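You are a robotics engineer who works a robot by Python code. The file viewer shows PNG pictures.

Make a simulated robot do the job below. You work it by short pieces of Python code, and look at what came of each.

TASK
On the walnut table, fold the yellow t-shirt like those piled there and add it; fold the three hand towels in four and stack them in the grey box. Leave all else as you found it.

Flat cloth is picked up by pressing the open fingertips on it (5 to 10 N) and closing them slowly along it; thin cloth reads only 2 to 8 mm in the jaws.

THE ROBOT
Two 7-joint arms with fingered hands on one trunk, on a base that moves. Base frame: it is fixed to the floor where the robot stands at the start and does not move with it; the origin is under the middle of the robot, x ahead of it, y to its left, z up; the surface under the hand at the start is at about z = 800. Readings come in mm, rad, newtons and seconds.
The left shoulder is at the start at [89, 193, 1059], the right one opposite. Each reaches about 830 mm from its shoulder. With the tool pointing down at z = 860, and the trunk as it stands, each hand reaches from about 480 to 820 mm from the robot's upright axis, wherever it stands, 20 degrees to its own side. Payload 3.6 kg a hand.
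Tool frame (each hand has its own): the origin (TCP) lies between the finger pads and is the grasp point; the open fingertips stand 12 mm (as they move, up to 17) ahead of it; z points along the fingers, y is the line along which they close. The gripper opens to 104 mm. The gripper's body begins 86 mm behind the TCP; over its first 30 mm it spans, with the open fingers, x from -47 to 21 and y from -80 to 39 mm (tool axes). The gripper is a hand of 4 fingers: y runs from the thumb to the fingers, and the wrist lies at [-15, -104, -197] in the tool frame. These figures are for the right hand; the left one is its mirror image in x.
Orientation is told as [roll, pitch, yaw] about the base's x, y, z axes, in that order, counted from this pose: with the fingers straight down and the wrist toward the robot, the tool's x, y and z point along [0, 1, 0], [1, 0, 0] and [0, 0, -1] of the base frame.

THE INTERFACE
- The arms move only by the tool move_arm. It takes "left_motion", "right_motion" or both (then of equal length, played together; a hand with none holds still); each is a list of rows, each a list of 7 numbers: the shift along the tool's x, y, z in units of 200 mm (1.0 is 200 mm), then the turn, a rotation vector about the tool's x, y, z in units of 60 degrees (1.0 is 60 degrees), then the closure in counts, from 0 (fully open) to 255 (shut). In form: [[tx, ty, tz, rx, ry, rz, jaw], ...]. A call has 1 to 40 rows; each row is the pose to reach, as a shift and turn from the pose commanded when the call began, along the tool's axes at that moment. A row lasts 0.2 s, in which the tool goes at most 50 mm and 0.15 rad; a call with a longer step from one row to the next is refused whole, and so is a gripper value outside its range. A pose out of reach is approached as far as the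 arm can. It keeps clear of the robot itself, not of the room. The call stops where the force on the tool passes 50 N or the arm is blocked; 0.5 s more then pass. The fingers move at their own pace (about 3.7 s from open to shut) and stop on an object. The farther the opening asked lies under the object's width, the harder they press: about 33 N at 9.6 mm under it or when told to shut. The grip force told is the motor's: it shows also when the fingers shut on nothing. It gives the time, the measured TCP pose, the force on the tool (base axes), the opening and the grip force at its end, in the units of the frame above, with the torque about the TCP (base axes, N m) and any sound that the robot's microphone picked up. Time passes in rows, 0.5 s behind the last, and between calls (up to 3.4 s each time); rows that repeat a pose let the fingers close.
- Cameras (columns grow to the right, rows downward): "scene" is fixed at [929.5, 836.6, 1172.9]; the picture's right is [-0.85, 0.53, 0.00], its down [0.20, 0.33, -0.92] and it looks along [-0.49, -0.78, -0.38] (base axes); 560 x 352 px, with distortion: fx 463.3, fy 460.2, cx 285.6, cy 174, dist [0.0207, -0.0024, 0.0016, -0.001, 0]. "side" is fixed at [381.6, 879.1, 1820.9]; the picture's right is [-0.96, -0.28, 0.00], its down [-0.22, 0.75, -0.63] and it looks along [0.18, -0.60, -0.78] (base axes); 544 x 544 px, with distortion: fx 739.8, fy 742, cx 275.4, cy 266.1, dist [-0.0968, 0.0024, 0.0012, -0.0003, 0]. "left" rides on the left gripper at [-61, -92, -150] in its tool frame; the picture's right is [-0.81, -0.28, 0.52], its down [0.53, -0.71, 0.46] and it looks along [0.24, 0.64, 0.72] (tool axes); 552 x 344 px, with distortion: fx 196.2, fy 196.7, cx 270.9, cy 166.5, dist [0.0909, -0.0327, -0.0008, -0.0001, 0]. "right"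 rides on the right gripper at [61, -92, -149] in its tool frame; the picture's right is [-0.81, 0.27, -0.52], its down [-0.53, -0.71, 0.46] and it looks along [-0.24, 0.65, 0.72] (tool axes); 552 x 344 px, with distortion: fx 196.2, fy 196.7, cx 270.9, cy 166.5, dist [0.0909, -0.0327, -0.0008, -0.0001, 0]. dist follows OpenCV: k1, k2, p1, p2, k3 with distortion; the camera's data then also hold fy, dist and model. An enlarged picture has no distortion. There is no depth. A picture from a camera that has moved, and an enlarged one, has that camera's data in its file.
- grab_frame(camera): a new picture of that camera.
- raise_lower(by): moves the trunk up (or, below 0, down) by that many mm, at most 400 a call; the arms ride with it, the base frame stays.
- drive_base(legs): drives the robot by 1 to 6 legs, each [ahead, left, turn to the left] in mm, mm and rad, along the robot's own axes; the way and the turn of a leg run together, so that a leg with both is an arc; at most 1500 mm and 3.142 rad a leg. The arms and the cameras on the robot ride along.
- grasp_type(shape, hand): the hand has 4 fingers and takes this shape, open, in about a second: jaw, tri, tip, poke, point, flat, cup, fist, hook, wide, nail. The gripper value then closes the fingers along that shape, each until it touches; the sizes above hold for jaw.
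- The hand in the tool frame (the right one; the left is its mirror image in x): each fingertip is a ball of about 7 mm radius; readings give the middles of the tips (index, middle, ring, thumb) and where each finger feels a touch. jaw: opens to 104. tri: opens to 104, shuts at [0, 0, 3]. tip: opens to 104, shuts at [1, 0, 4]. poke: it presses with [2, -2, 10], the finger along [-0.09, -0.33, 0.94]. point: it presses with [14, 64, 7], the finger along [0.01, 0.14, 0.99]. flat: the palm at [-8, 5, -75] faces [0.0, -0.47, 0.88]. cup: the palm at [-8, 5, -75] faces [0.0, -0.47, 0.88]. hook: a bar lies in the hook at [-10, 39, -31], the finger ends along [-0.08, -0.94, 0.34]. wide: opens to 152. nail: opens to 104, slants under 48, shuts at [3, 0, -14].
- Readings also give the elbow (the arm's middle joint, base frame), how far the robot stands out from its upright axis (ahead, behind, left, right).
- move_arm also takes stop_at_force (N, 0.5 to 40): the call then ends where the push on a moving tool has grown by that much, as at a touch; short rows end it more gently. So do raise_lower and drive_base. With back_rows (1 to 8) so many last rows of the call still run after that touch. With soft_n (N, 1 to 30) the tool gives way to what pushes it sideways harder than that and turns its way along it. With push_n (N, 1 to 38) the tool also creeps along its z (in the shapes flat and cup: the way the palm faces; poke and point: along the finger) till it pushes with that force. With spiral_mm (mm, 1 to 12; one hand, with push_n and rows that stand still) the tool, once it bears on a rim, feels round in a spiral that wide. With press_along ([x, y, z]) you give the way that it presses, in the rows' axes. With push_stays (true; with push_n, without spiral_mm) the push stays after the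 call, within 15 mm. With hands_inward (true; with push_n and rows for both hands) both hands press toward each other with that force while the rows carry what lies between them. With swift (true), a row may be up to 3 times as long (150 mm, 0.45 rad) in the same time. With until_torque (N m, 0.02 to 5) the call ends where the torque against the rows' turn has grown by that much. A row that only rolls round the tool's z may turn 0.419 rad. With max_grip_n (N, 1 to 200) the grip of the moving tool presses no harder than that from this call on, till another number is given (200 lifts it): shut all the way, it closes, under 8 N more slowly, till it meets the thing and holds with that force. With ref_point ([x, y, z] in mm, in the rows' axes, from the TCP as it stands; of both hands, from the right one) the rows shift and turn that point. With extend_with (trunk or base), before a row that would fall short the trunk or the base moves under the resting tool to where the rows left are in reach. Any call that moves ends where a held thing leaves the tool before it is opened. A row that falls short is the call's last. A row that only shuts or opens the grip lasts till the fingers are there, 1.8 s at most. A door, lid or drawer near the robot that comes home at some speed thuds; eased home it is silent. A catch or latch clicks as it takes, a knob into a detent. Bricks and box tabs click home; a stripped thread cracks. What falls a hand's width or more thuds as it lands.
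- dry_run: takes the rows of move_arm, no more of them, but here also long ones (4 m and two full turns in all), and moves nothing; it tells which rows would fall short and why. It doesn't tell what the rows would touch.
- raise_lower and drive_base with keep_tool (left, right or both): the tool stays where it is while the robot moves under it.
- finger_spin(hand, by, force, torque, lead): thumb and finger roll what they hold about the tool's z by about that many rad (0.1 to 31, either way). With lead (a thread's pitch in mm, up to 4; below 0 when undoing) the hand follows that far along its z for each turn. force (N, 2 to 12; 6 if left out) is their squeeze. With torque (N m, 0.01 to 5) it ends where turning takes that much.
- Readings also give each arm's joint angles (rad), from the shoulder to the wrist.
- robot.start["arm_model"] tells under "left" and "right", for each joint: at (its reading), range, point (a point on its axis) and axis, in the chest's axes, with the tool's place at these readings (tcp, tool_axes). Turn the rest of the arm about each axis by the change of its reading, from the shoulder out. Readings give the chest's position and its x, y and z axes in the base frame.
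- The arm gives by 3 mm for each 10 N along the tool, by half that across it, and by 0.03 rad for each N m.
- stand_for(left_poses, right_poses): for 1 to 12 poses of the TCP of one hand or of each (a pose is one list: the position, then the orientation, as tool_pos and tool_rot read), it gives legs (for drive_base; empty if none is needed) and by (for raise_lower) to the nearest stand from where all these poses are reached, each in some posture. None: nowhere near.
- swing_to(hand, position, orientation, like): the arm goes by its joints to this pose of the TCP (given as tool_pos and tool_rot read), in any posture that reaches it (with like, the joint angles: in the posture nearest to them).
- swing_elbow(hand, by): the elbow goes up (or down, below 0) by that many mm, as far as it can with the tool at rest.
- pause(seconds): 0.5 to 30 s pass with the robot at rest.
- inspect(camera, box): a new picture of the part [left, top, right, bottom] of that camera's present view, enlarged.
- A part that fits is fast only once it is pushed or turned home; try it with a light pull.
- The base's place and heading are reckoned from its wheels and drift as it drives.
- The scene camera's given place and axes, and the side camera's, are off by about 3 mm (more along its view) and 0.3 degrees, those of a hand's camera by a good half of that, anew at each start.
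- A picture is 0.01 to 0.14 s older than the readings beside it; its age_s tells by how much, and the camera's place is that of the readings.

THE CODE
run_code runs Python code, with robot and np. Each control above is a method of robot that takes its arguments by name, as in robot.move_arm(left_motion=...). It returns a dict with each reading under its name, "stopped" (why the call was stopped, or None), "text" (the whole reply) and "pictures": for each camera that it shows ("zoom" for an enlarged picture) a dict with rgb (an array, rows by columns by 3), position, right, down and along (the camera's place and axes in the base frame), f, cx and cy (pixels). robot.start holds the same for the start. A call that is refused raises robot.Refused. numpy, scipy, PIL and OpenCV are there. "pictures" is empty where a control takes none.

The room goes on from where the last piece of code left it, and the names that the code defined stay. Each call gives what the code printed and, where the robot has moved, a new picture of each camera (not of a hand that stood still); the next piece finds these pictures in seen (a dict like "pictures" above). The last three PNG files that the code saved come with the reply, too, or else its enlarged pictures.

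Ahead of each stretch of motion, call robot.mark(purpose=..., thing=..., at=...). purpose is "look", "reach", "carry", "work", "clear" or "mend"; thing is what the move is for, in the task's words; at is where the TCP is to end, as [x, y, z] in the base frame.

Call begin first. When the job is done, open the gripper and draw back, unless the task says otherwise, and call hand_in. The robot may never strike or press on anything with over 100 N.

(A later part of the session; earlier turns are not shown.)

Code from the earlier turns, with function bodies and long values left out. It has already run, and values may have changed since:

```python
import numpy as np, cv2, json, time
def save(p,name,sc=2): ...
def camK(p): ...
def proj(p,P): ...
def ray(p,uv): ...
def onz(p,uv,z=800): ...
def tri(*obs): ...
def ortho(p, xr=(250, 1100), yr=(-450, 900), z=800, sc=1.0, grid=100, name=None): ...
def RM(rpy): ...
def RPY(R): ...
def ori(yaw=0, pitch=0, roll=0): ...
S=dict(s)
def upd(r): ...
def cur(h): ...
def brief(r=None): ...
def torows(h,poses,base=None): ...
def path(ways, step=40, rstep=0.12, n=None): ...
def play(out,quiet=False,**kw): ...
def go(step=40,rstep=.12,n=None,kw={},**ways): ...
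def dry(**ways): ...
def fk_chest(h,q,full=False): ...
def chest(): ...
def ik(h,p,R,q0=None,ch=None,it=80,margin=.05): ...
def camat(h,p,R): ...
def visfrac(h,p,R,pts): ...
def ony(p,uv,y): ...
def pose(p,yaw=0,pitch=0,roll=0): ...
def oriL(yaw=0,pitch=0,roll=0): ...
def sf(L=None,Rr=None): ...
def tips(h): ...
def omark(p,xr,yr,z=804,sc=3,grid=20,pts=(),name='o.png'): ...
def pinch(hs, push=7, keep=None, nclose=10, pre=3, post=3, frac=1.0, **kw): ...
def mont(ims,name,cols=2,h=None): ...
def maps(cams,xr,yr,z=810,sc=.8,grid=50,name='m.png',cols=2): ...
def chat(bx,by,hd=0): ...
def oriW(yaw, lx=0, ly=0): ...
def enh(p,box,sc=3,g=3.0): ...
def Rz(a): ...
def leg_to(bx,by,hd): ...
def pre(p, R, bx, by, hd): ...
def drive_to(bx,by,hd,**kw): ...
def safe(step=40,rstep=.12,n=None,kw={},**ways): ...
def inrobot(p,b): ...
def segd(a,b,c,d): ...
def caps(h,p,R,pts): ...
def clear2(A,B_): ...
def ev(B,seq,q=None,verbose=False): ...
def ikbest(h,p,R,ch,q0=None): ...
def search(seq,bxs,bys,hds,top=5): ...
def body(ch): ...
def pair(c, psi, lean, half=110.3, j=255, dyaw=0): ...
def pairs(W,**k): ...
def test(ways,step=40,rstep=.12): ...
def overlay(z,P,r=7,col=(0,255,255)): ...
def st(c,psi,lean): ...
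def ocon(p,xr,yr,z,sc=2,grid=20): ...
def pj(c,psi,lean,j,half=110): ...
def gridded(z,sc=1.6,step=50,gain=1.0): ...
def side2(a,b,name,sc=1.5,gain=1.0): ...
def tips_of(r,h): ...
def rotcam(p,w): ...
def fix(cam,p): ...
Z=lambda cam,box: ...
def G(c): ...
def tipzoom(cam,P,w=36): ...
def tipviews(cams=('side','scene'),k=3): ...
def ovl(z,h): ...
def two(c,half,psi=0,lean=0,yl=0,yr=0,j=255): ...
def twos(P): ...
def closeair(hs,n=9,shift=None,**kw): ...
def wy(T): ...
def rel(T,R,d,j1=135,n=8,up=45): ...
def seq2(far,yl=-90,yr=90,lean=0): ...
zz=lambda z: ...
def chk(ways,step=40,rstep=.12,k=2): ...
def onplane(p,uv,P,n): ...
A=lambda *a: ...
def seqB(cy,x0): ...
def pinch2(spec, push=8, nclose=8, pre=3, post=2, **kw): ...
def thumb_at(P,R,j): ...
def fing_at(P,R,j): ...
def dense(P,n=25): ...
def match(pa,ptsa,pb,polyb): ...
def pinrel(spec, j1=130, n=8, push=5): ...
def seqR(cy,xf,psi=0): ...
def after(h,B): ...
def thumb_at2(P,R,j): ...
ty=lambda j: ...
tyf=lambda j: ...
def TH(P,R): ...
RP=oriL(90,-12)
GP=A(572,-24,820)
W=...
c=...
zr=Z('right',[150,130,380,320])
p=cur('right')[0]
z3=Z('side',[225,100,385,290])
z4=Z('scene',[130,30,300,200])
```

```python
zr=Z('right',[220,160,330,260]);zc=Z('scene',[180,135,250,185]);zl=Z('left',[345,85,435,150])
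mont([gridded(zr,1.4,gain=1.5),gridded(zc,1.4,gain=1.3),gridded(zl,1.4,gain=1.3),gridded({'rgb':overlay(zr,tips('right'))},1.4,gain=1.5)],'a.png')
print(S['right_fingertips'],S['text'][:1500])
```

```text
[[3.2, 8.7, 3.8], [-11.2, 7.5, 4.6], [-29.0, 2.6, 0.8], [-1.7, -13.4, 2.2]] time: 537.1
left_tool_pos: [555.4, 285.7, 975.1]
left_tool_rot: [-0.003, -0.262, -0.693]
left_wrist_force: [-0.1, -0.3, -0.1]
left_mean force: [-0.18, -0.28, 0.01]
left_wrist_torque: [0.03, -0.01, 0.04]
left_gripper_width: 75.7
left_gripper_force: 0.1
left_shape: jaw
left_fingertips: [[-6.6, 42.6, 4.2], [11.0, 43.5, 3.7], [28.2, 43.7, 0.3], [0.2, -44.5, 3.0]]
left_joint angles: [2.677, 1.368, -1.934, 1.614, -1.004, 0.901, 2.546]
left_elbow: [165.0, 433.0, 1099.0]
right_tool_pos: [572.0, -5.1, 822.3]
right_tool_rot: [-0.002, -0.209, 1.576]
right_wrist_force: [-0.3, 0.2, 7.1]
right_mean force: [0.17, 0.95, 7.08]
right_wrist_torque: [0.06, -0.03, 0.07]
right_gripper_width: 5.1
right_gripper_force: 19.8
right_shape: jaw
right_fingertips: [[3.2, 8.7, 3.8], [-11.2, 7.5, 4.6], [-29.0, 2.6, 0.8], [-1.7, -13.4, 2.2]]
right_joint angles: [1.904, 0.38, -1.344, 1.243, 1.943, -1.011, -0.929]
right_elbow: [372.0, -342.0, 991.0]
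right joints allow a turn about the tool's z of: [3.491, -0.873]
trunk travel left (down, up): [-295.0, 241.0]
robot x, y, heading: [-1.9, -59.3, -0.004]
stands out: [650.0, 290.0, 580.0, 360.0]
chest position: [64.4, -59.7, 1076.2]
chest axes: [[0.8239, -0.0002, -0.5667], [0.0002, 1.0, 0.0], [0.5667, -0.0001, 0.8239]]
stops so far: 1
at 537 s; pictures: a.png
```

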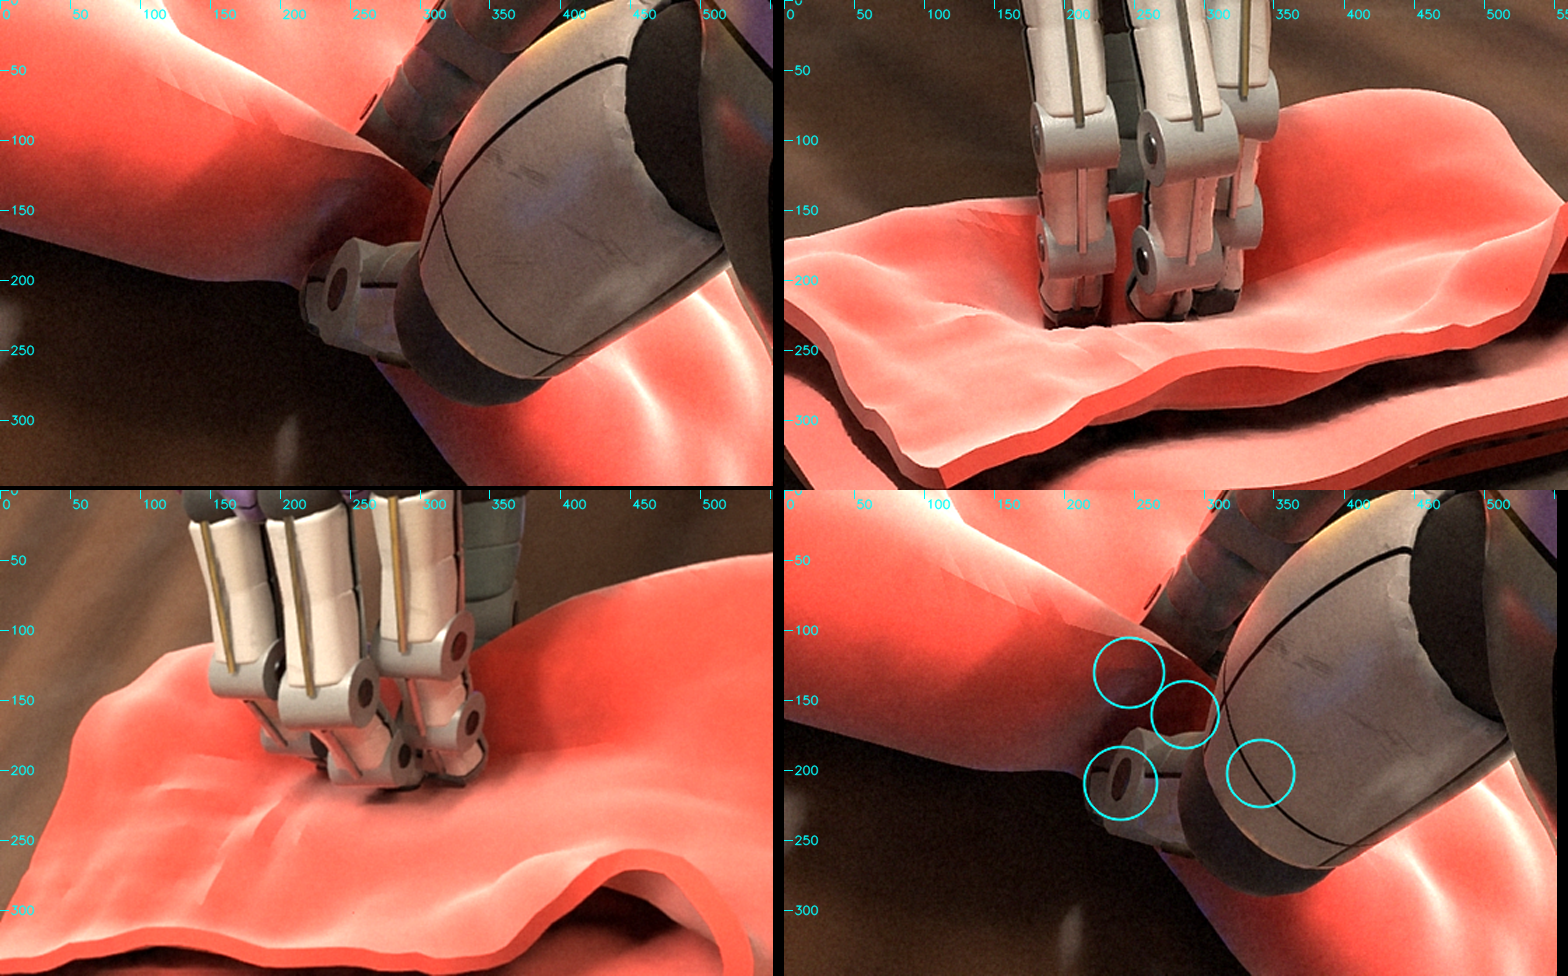

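```python
robot.mark(purpose='carry',thing='red hand towel',at=[572,0,1020])
p=cur('right')[0]
r=safe(step=20,right=[(p+A(0,4,25),RP,255),(p+A(0,25,85),oriL(90,-15),255)]);brief()
z3=Z('side',[225,100,385,290]);z4=Z('scene',[140,90,300,200])
zl=Z('left',[300,40,500,190])
mont([gridded(z3,1.2,gain=1.2),gridded(z4,1.3,gain=1.2),gridded(zl,1.3,gain=1.2),gridded(Z('right',[130,100,400,340]),1.3,gain=1.4)],'a.png')
```

```text
t 538.8 stopped None base [-1.9, -59.2, -0.004] trunk [-295.0, 241.0]
  left [555.9, 285.7, 974.8] [-0.2, -15.0, -39.7] F [-0.3, -0.4, -0.1] w 75.7 g 0.0 elb [165.0, 433.0, 1099.0]
  right [572.0, 19.4, 903.5] [0.1, -15.0, 89.8] F [-0.1, 0.0, -0.4] w 0.0 g 20.0 elb [382.0, -333.0, 1026.0]
at 539 s; pictures: scene, right, side, a.png
```

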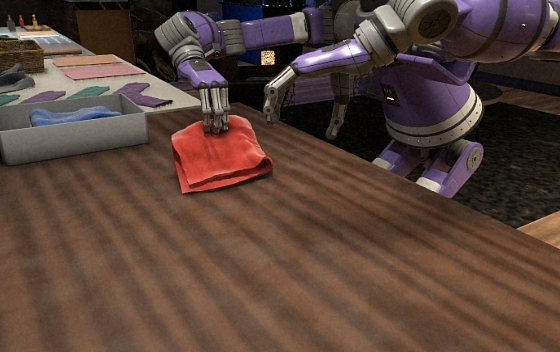

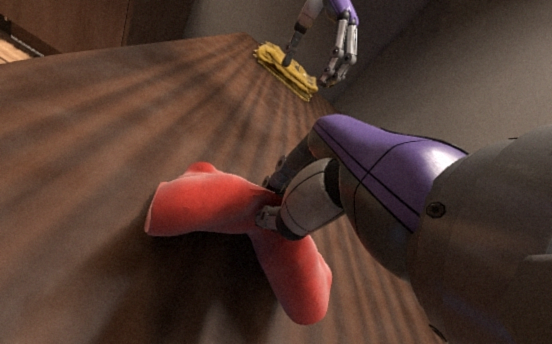

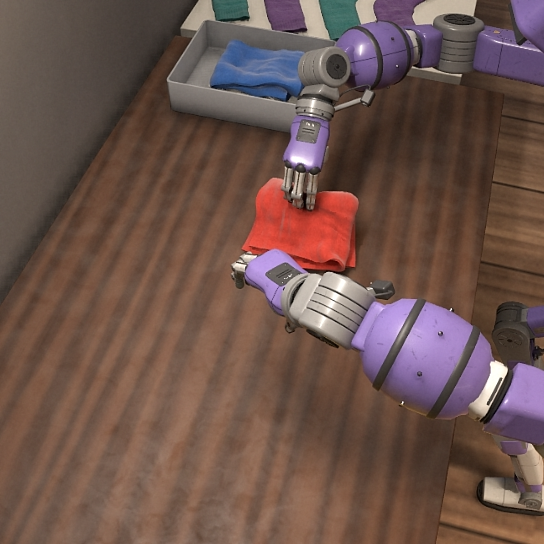

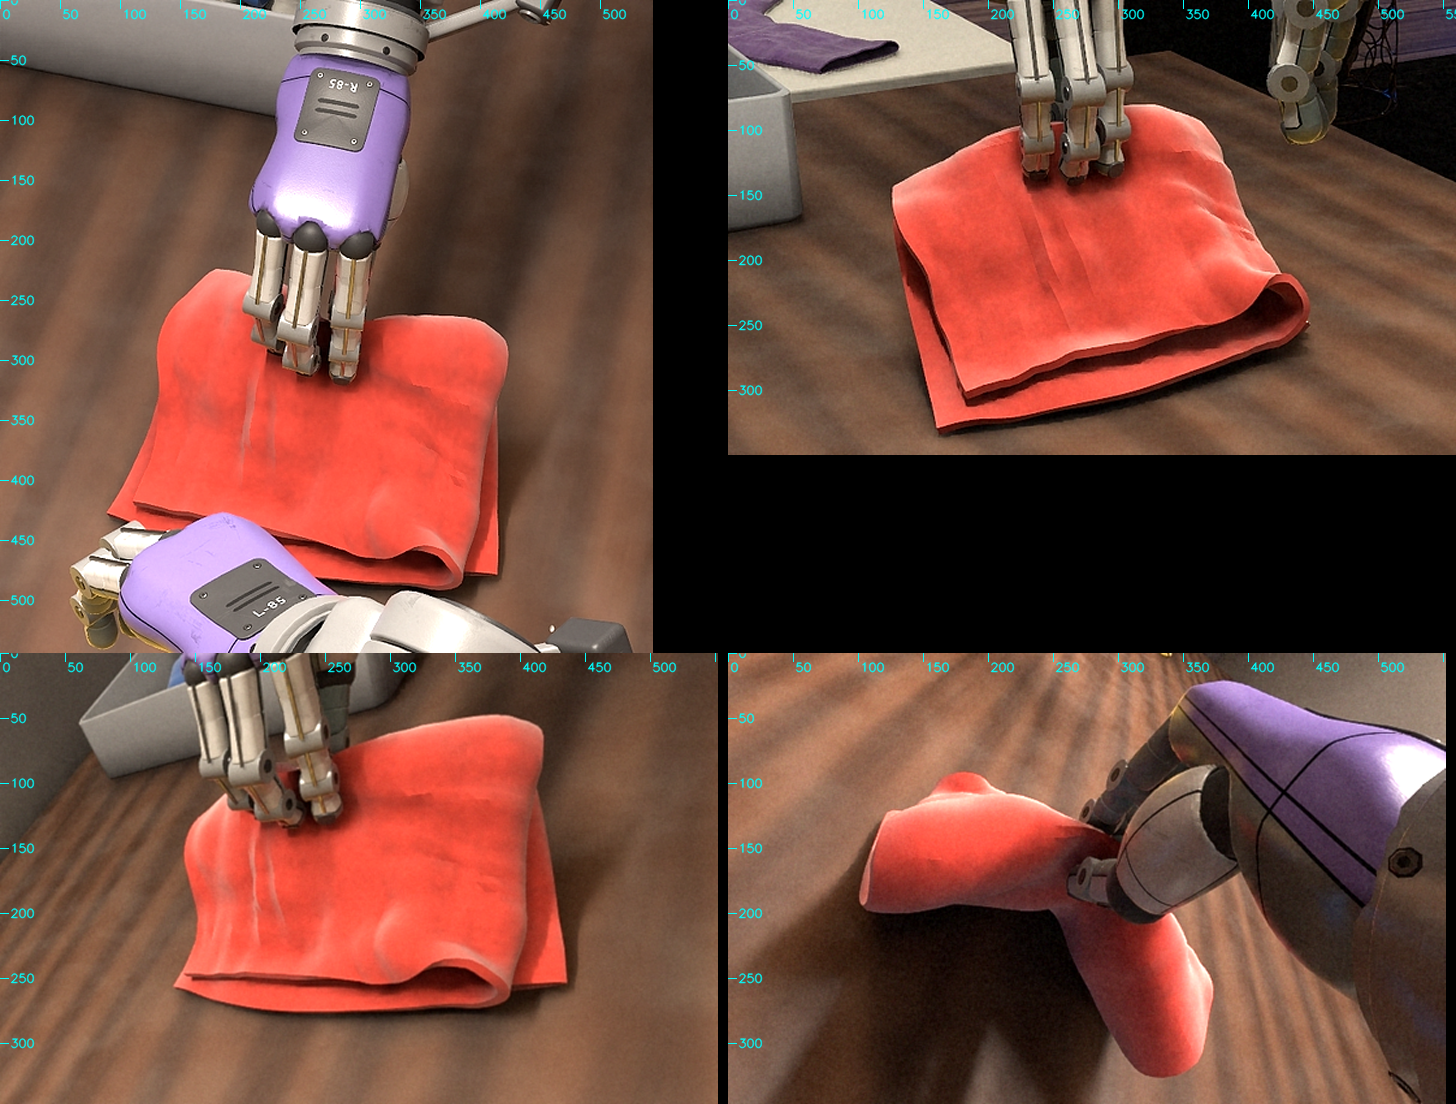

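```python
print(S['right_fingertips'])
zr=Z('right',[225,165,325,255]);zc=Z('scene',[160,110,225,200]);zr2=Z('right',[130,150,240,250])
mont([gridded(zr,1.4,gain=1.6),gridded(zc,1.4,gain=1.5),gridded(zr2,1.4,gain=1.3),gridded(Z('right',[260,230,370,340]),1.4,gain=1.5)],'a.png')
```

```text
[[6.7, 5.6, 4.8], [-10.6, 7.1, 5.3], [-28.0, 0.5, -0.1], [0.4, -13.3, 3.5]]
at 539 s; pictures: a.png
```

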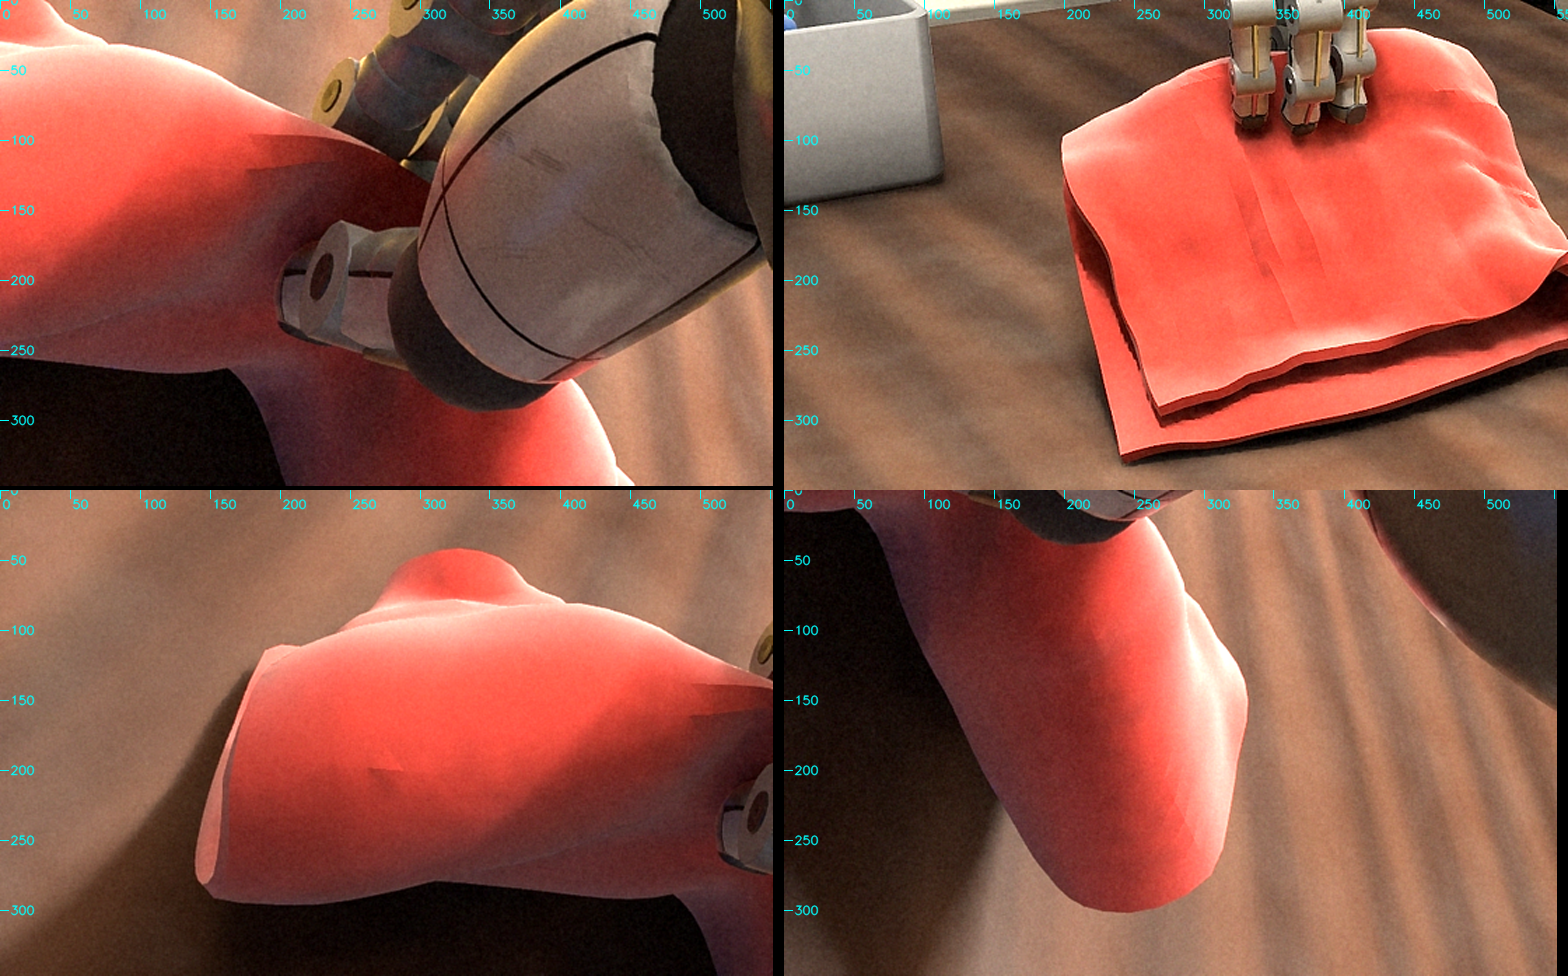

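```python
r=safe(step=20,right=[(A(574,38,950),oriL(90,-20),255),(A(590,30,1000),oriL(90,-26),255),(A(615,-10,1025),oriL(90,-28),255)]);brief()
z3=Z('side',[195,80,385,290]);z4=Z('scene',[90,10,290,190])
zl=Z('left',[270,0,500,170])
mont([gridded(z3,1.2,gain=1.2),gridded(z4,1.3,gain=1.2),gridded(zl,1.3,gain=1.2),gridded(Z('right',[130,100,400,340]),1.3,gain=1.4)],'a.png')
print(S['right_fingertips'])
```

```text
t 541.1 stopped None base [-1.9, -59.3, -0.004] trunk [-295.0, 241.0]
  left [555.9, 285.7, 974.8] [-0.2, -15.0, -39.7] F [-0.1, -0.3, 0.2] w 75.7 g 0.1 elb [165.0, 433.0, 1099.0]
  right [616.1, -9.9, 1025.0] [0.3, -28.2, 89.9] F [-0.3, 0.7, -0.6] w 0.0 g 20.3 elb [387.0, -321.0, 1060.0]
[[6.6, 7.1, 4.9], [-11.7, 6.0, 5.7], [-27.1, 0.5, 0.2], [-0.8, -11.8, 3.1]]
at 543 s; pictures: scene, right, side, a.png
```

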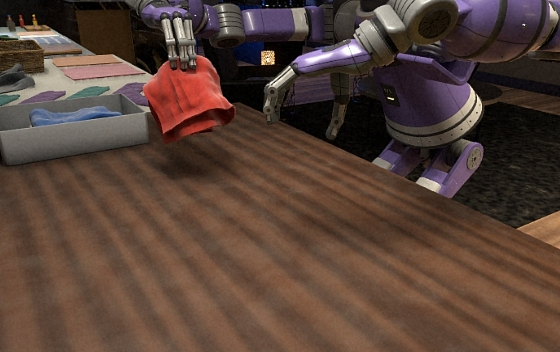

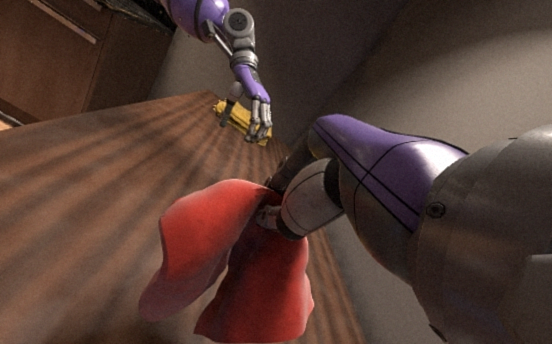

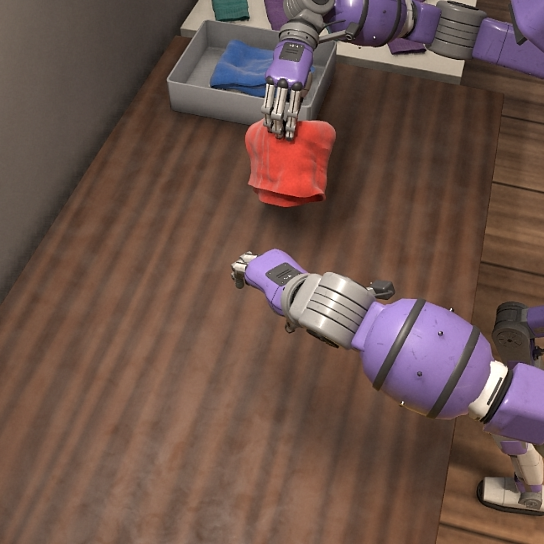

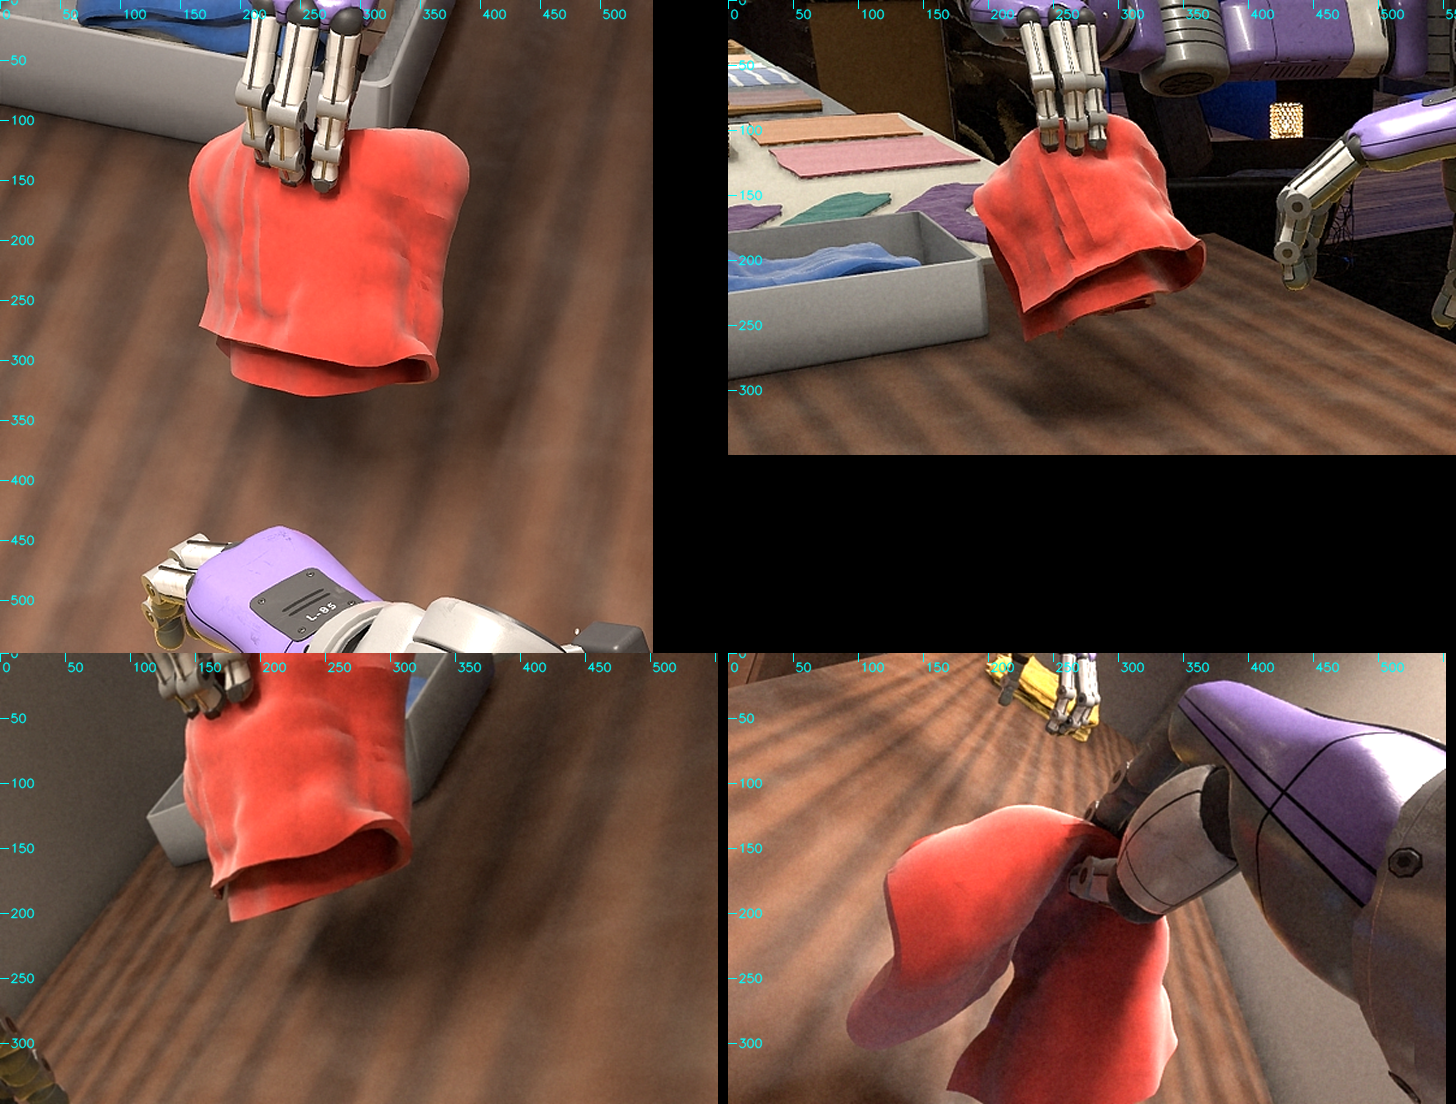

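```python
robot.mark(purpose='carry',thing='red hand towel',at=[765,-160,1025])
r=drive_to(145,-207,0);brief()
z3=Z('side',[150,0,350,200]);z4=Z('scene',[0,20,220,180]);gl=G('left');gr=G('right')
mont([gridded(z3,1.2,gain=1.2),gridded(z4,1.3,gain=1.2),gridded(gl,1.3,gain=1.2),gridded(gr,1.3,gain=1.4)],'a.png')
```

```text
>> ['stops so far: 1']
t 545.4 stopped None base [145.7, -205.9, 0.002] trunk [-295.0, 242.0]
  left [705.5, 140.7, 974.9] [-0.2, -15.0, -39.5] F [-0.2, -0.3, -0.4] w 75.7 g 0.0 elb [314.0, 287.0, 1100.0]
  right [766.4, -154.2, 1024.8] [0.3, -28.1, 90.1] F [0.0, 0.2, -0.6] w 0.0 g 20.1 elb [538.0, -466.0, 1060.0]
at 547 s; pictures: scene, right, left, side, a.png
```

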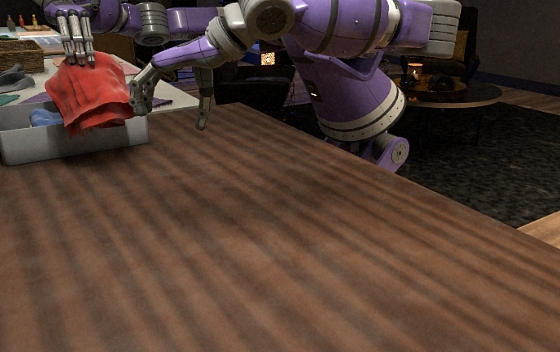

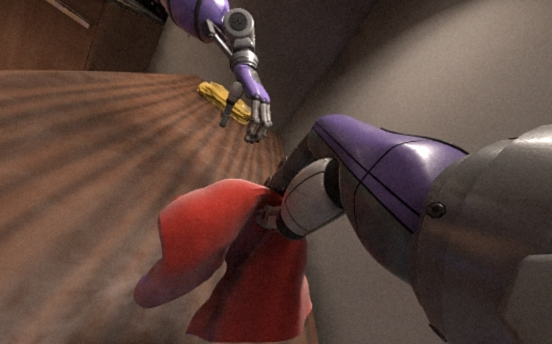

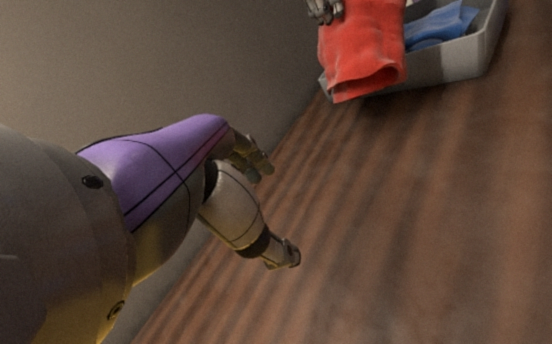

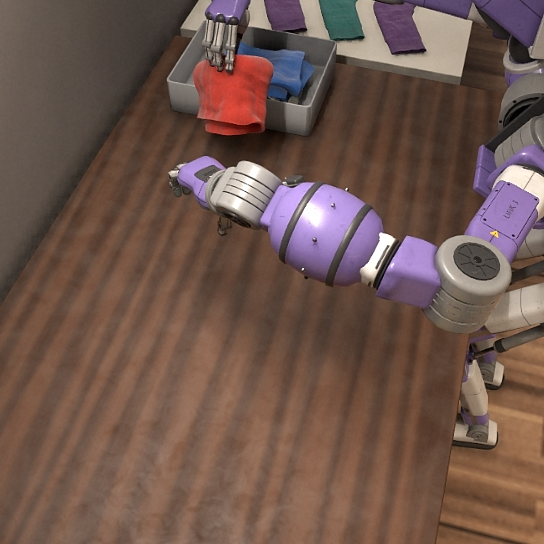

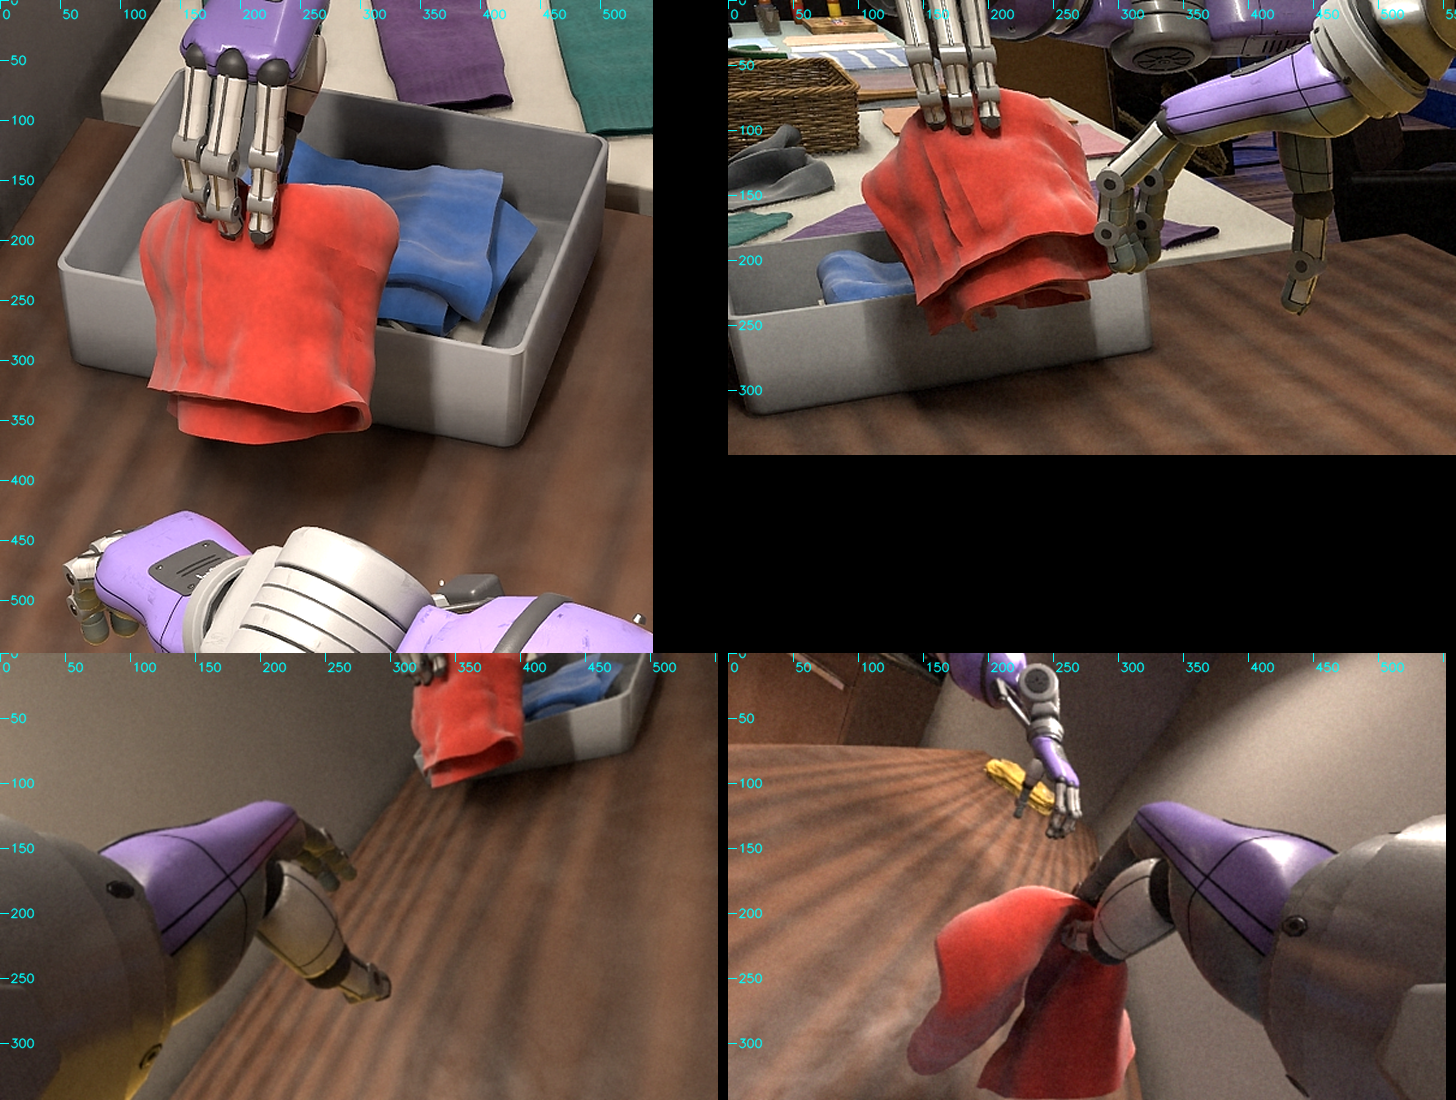

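```python
for nm,uv in[('rim +x+y',(50,217)),('rim -x+y',(438,292)),('rim -x-y',(507,113)),('rim +x-y',(145,55))]: print(nm,np.round(onz(z3,uv,877)))
for nm,uv,zq in[('blue fold near',(418,143),868),('blue free near',(400,262),856),('blue low free',(370,278),845)]: print(nm,np.round(onz(z3,uv,zq)))
P=tips('right');zt=Z('side',[195,30,255,90])
Pl=tips('left');zt2=Z('side',[160,160,240,240])
mont([gridded({'rgb':overlay(zt,P)},1.0,gain=1.3),gridded({'rgb':overlay(zt2,Pl)},1.0,gain=1.3)],'a.png')
print(np.round(proj(zt,P[0])),np.round(proj(zt,P[0]+[10,0,0])-proj(zt,P[0]),1),np.round(proj(zt,P[0]+[0,10,0])-proj(zt,P[0]),1))
RB=oriL(90,-28)
WB=[(A(772,-160,985),RB,255),(A(776,-190,950),RB,255),(A(777,-250,941),RB,255),(A(777,-300,928),RB,255),(A(777,-350,912),RB,255),(A(777,-390,903),RB,255),(A(777,-418,895),oriL(90,-25),255)]
print(chk({'right':WB},step=20,k=1))
for w in WB[-2:]: print(np.round(w[0]+w[1]@A(-15,-104,-197)),np.round(w[0]+w[1]@A(61,-92,-149)),np.round(w[0]+w[1]@A(0,-80,-86)))
```

```text
rim +x+y [ 951. -264.  877.]
rim -x+y [ 641. -260.  877.]
rim -x-y [ 644. -495.  877.]
rim +x-y [ 956. -492.  877.]
blue fold near [ 706. -448.  868.]
blue free near [ 684. -312.  856.]
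blue low free [ 705. -300.  845.]
[351. 350.] [-47.5  -8.5] [-15.8  29.5]
(18, (1, 233, 946), 'every row is in reach\nright fingertips at the last pose, as now bent (base frame): [[771.0, -409.0, 893.0], [789.0, -410.0, 892.0], [805.0, -418.0, 895.0], [777.0, -427.0, 887.0]]')
[ 792. -574. 1028.] [ 716. -541.  991.] [ 777. -501.  941.]
[ 792. -596. 1030.] [ 716. -564.  991.] [ 777. -527.  939.]
at 548 s; pictures: scene, side, a.png
```

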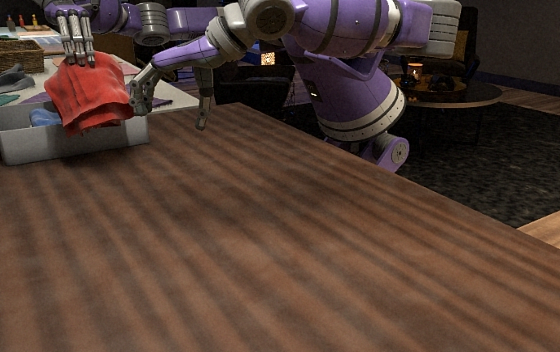

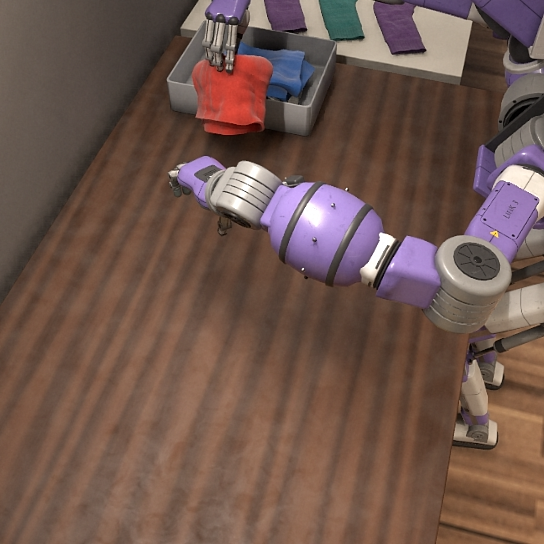

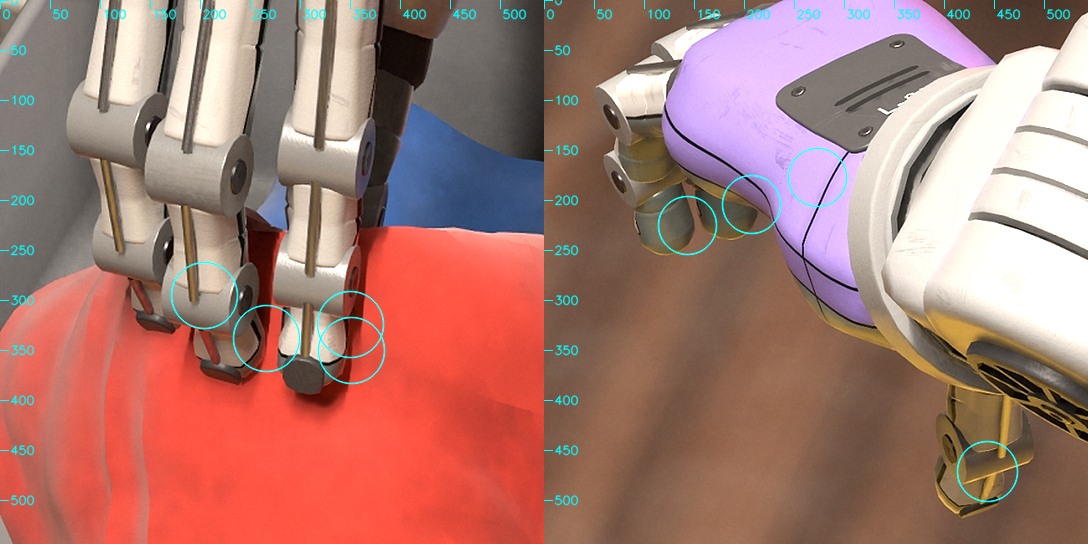

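```python
WB=[(A(771,-165,985),RB,255),(A(773,-200,950),RB,255),(A(774,-260,941),RB,255),(A(774,-310,929),RB,255),(A(774,-350,916),RB,255)]
robot.mark(purpose='carry',thing='red hand towel',at=[774,-418,895])
r=safe(step=20,right=WB);brief()
z3=Z('side',[160,0,345,150]);z4=Z('scene',[0,50,170,175]);gl=Z('left',[300,0,520,120]);gr=G('right')
mont([gridded(z3,1.2,gain=1.2),gridded(z4,1.3,gain=1.2),gridded(gl,1.3,gain=1.2),gridded(gr,1.3,gain=1.4)],'a.png')
```

```text
t 551.1 stopped None base [146.0, -206.1, 0.002] trunk [-295.0, 242.0]
  left [705.6, 140.7, 974.8] [-0.2, -15.0, -39.5] F [-0.2, -0.2, -0.2] w 75.7 g 0.0 elb [314.0, 287.0, 1099.0]
  right [774.0, -350.3, 916.0] [0.3, -28.1, 90.1] F [-0.3, 0.1, -0.2] w 0.0 g 20.5 elb [503.0, -549.0, 1011.0]
at 551 s; pictures: scene, right, side, a.png
```

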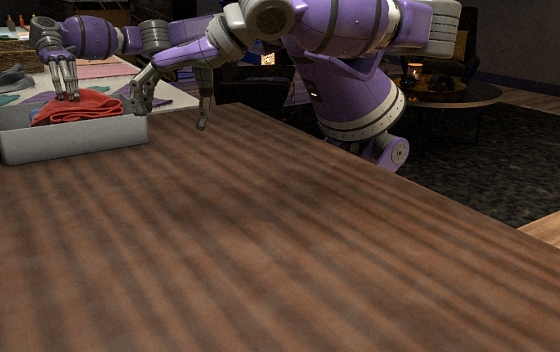

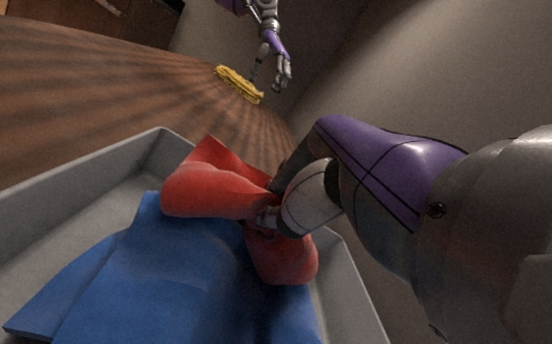

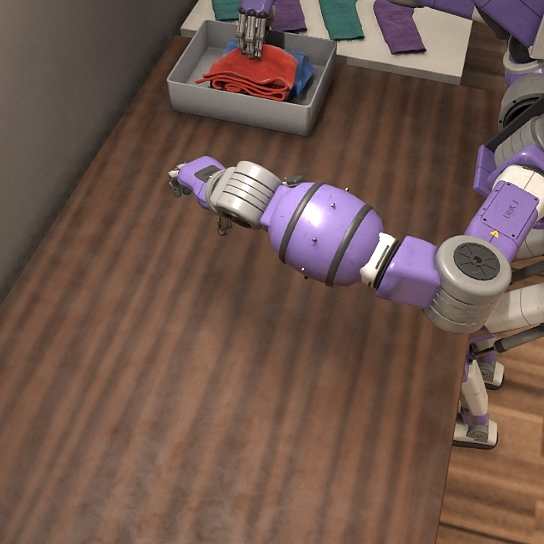

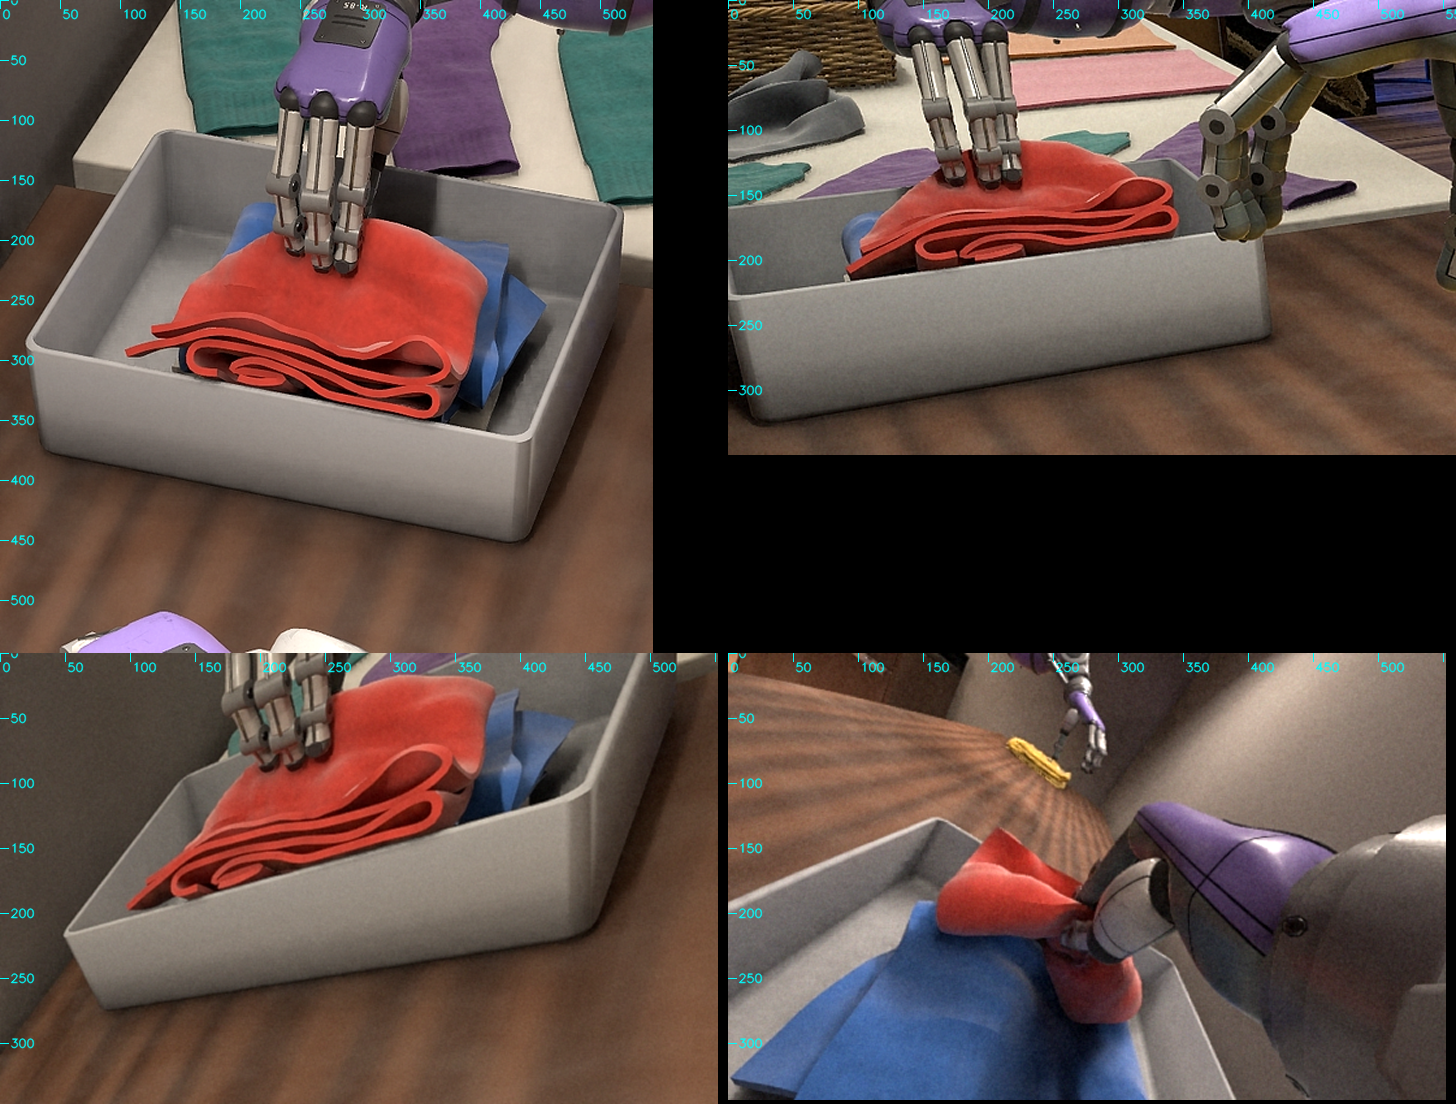

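```python
z1=Z('side',[188,50,298,120]);z2=Z('scene',[20,85,135,140])
side2(z1,z2,'a.png',sc=1.6,gain=1.3)
z5=Z('left',[330,20,470,95]);z6=Z('right',[220,190,340,300])
side2(z5,z6,'b.png',sc=1.6,gain=1.6)
```

```text
at 551 s; pictures: a.png, b.png
```

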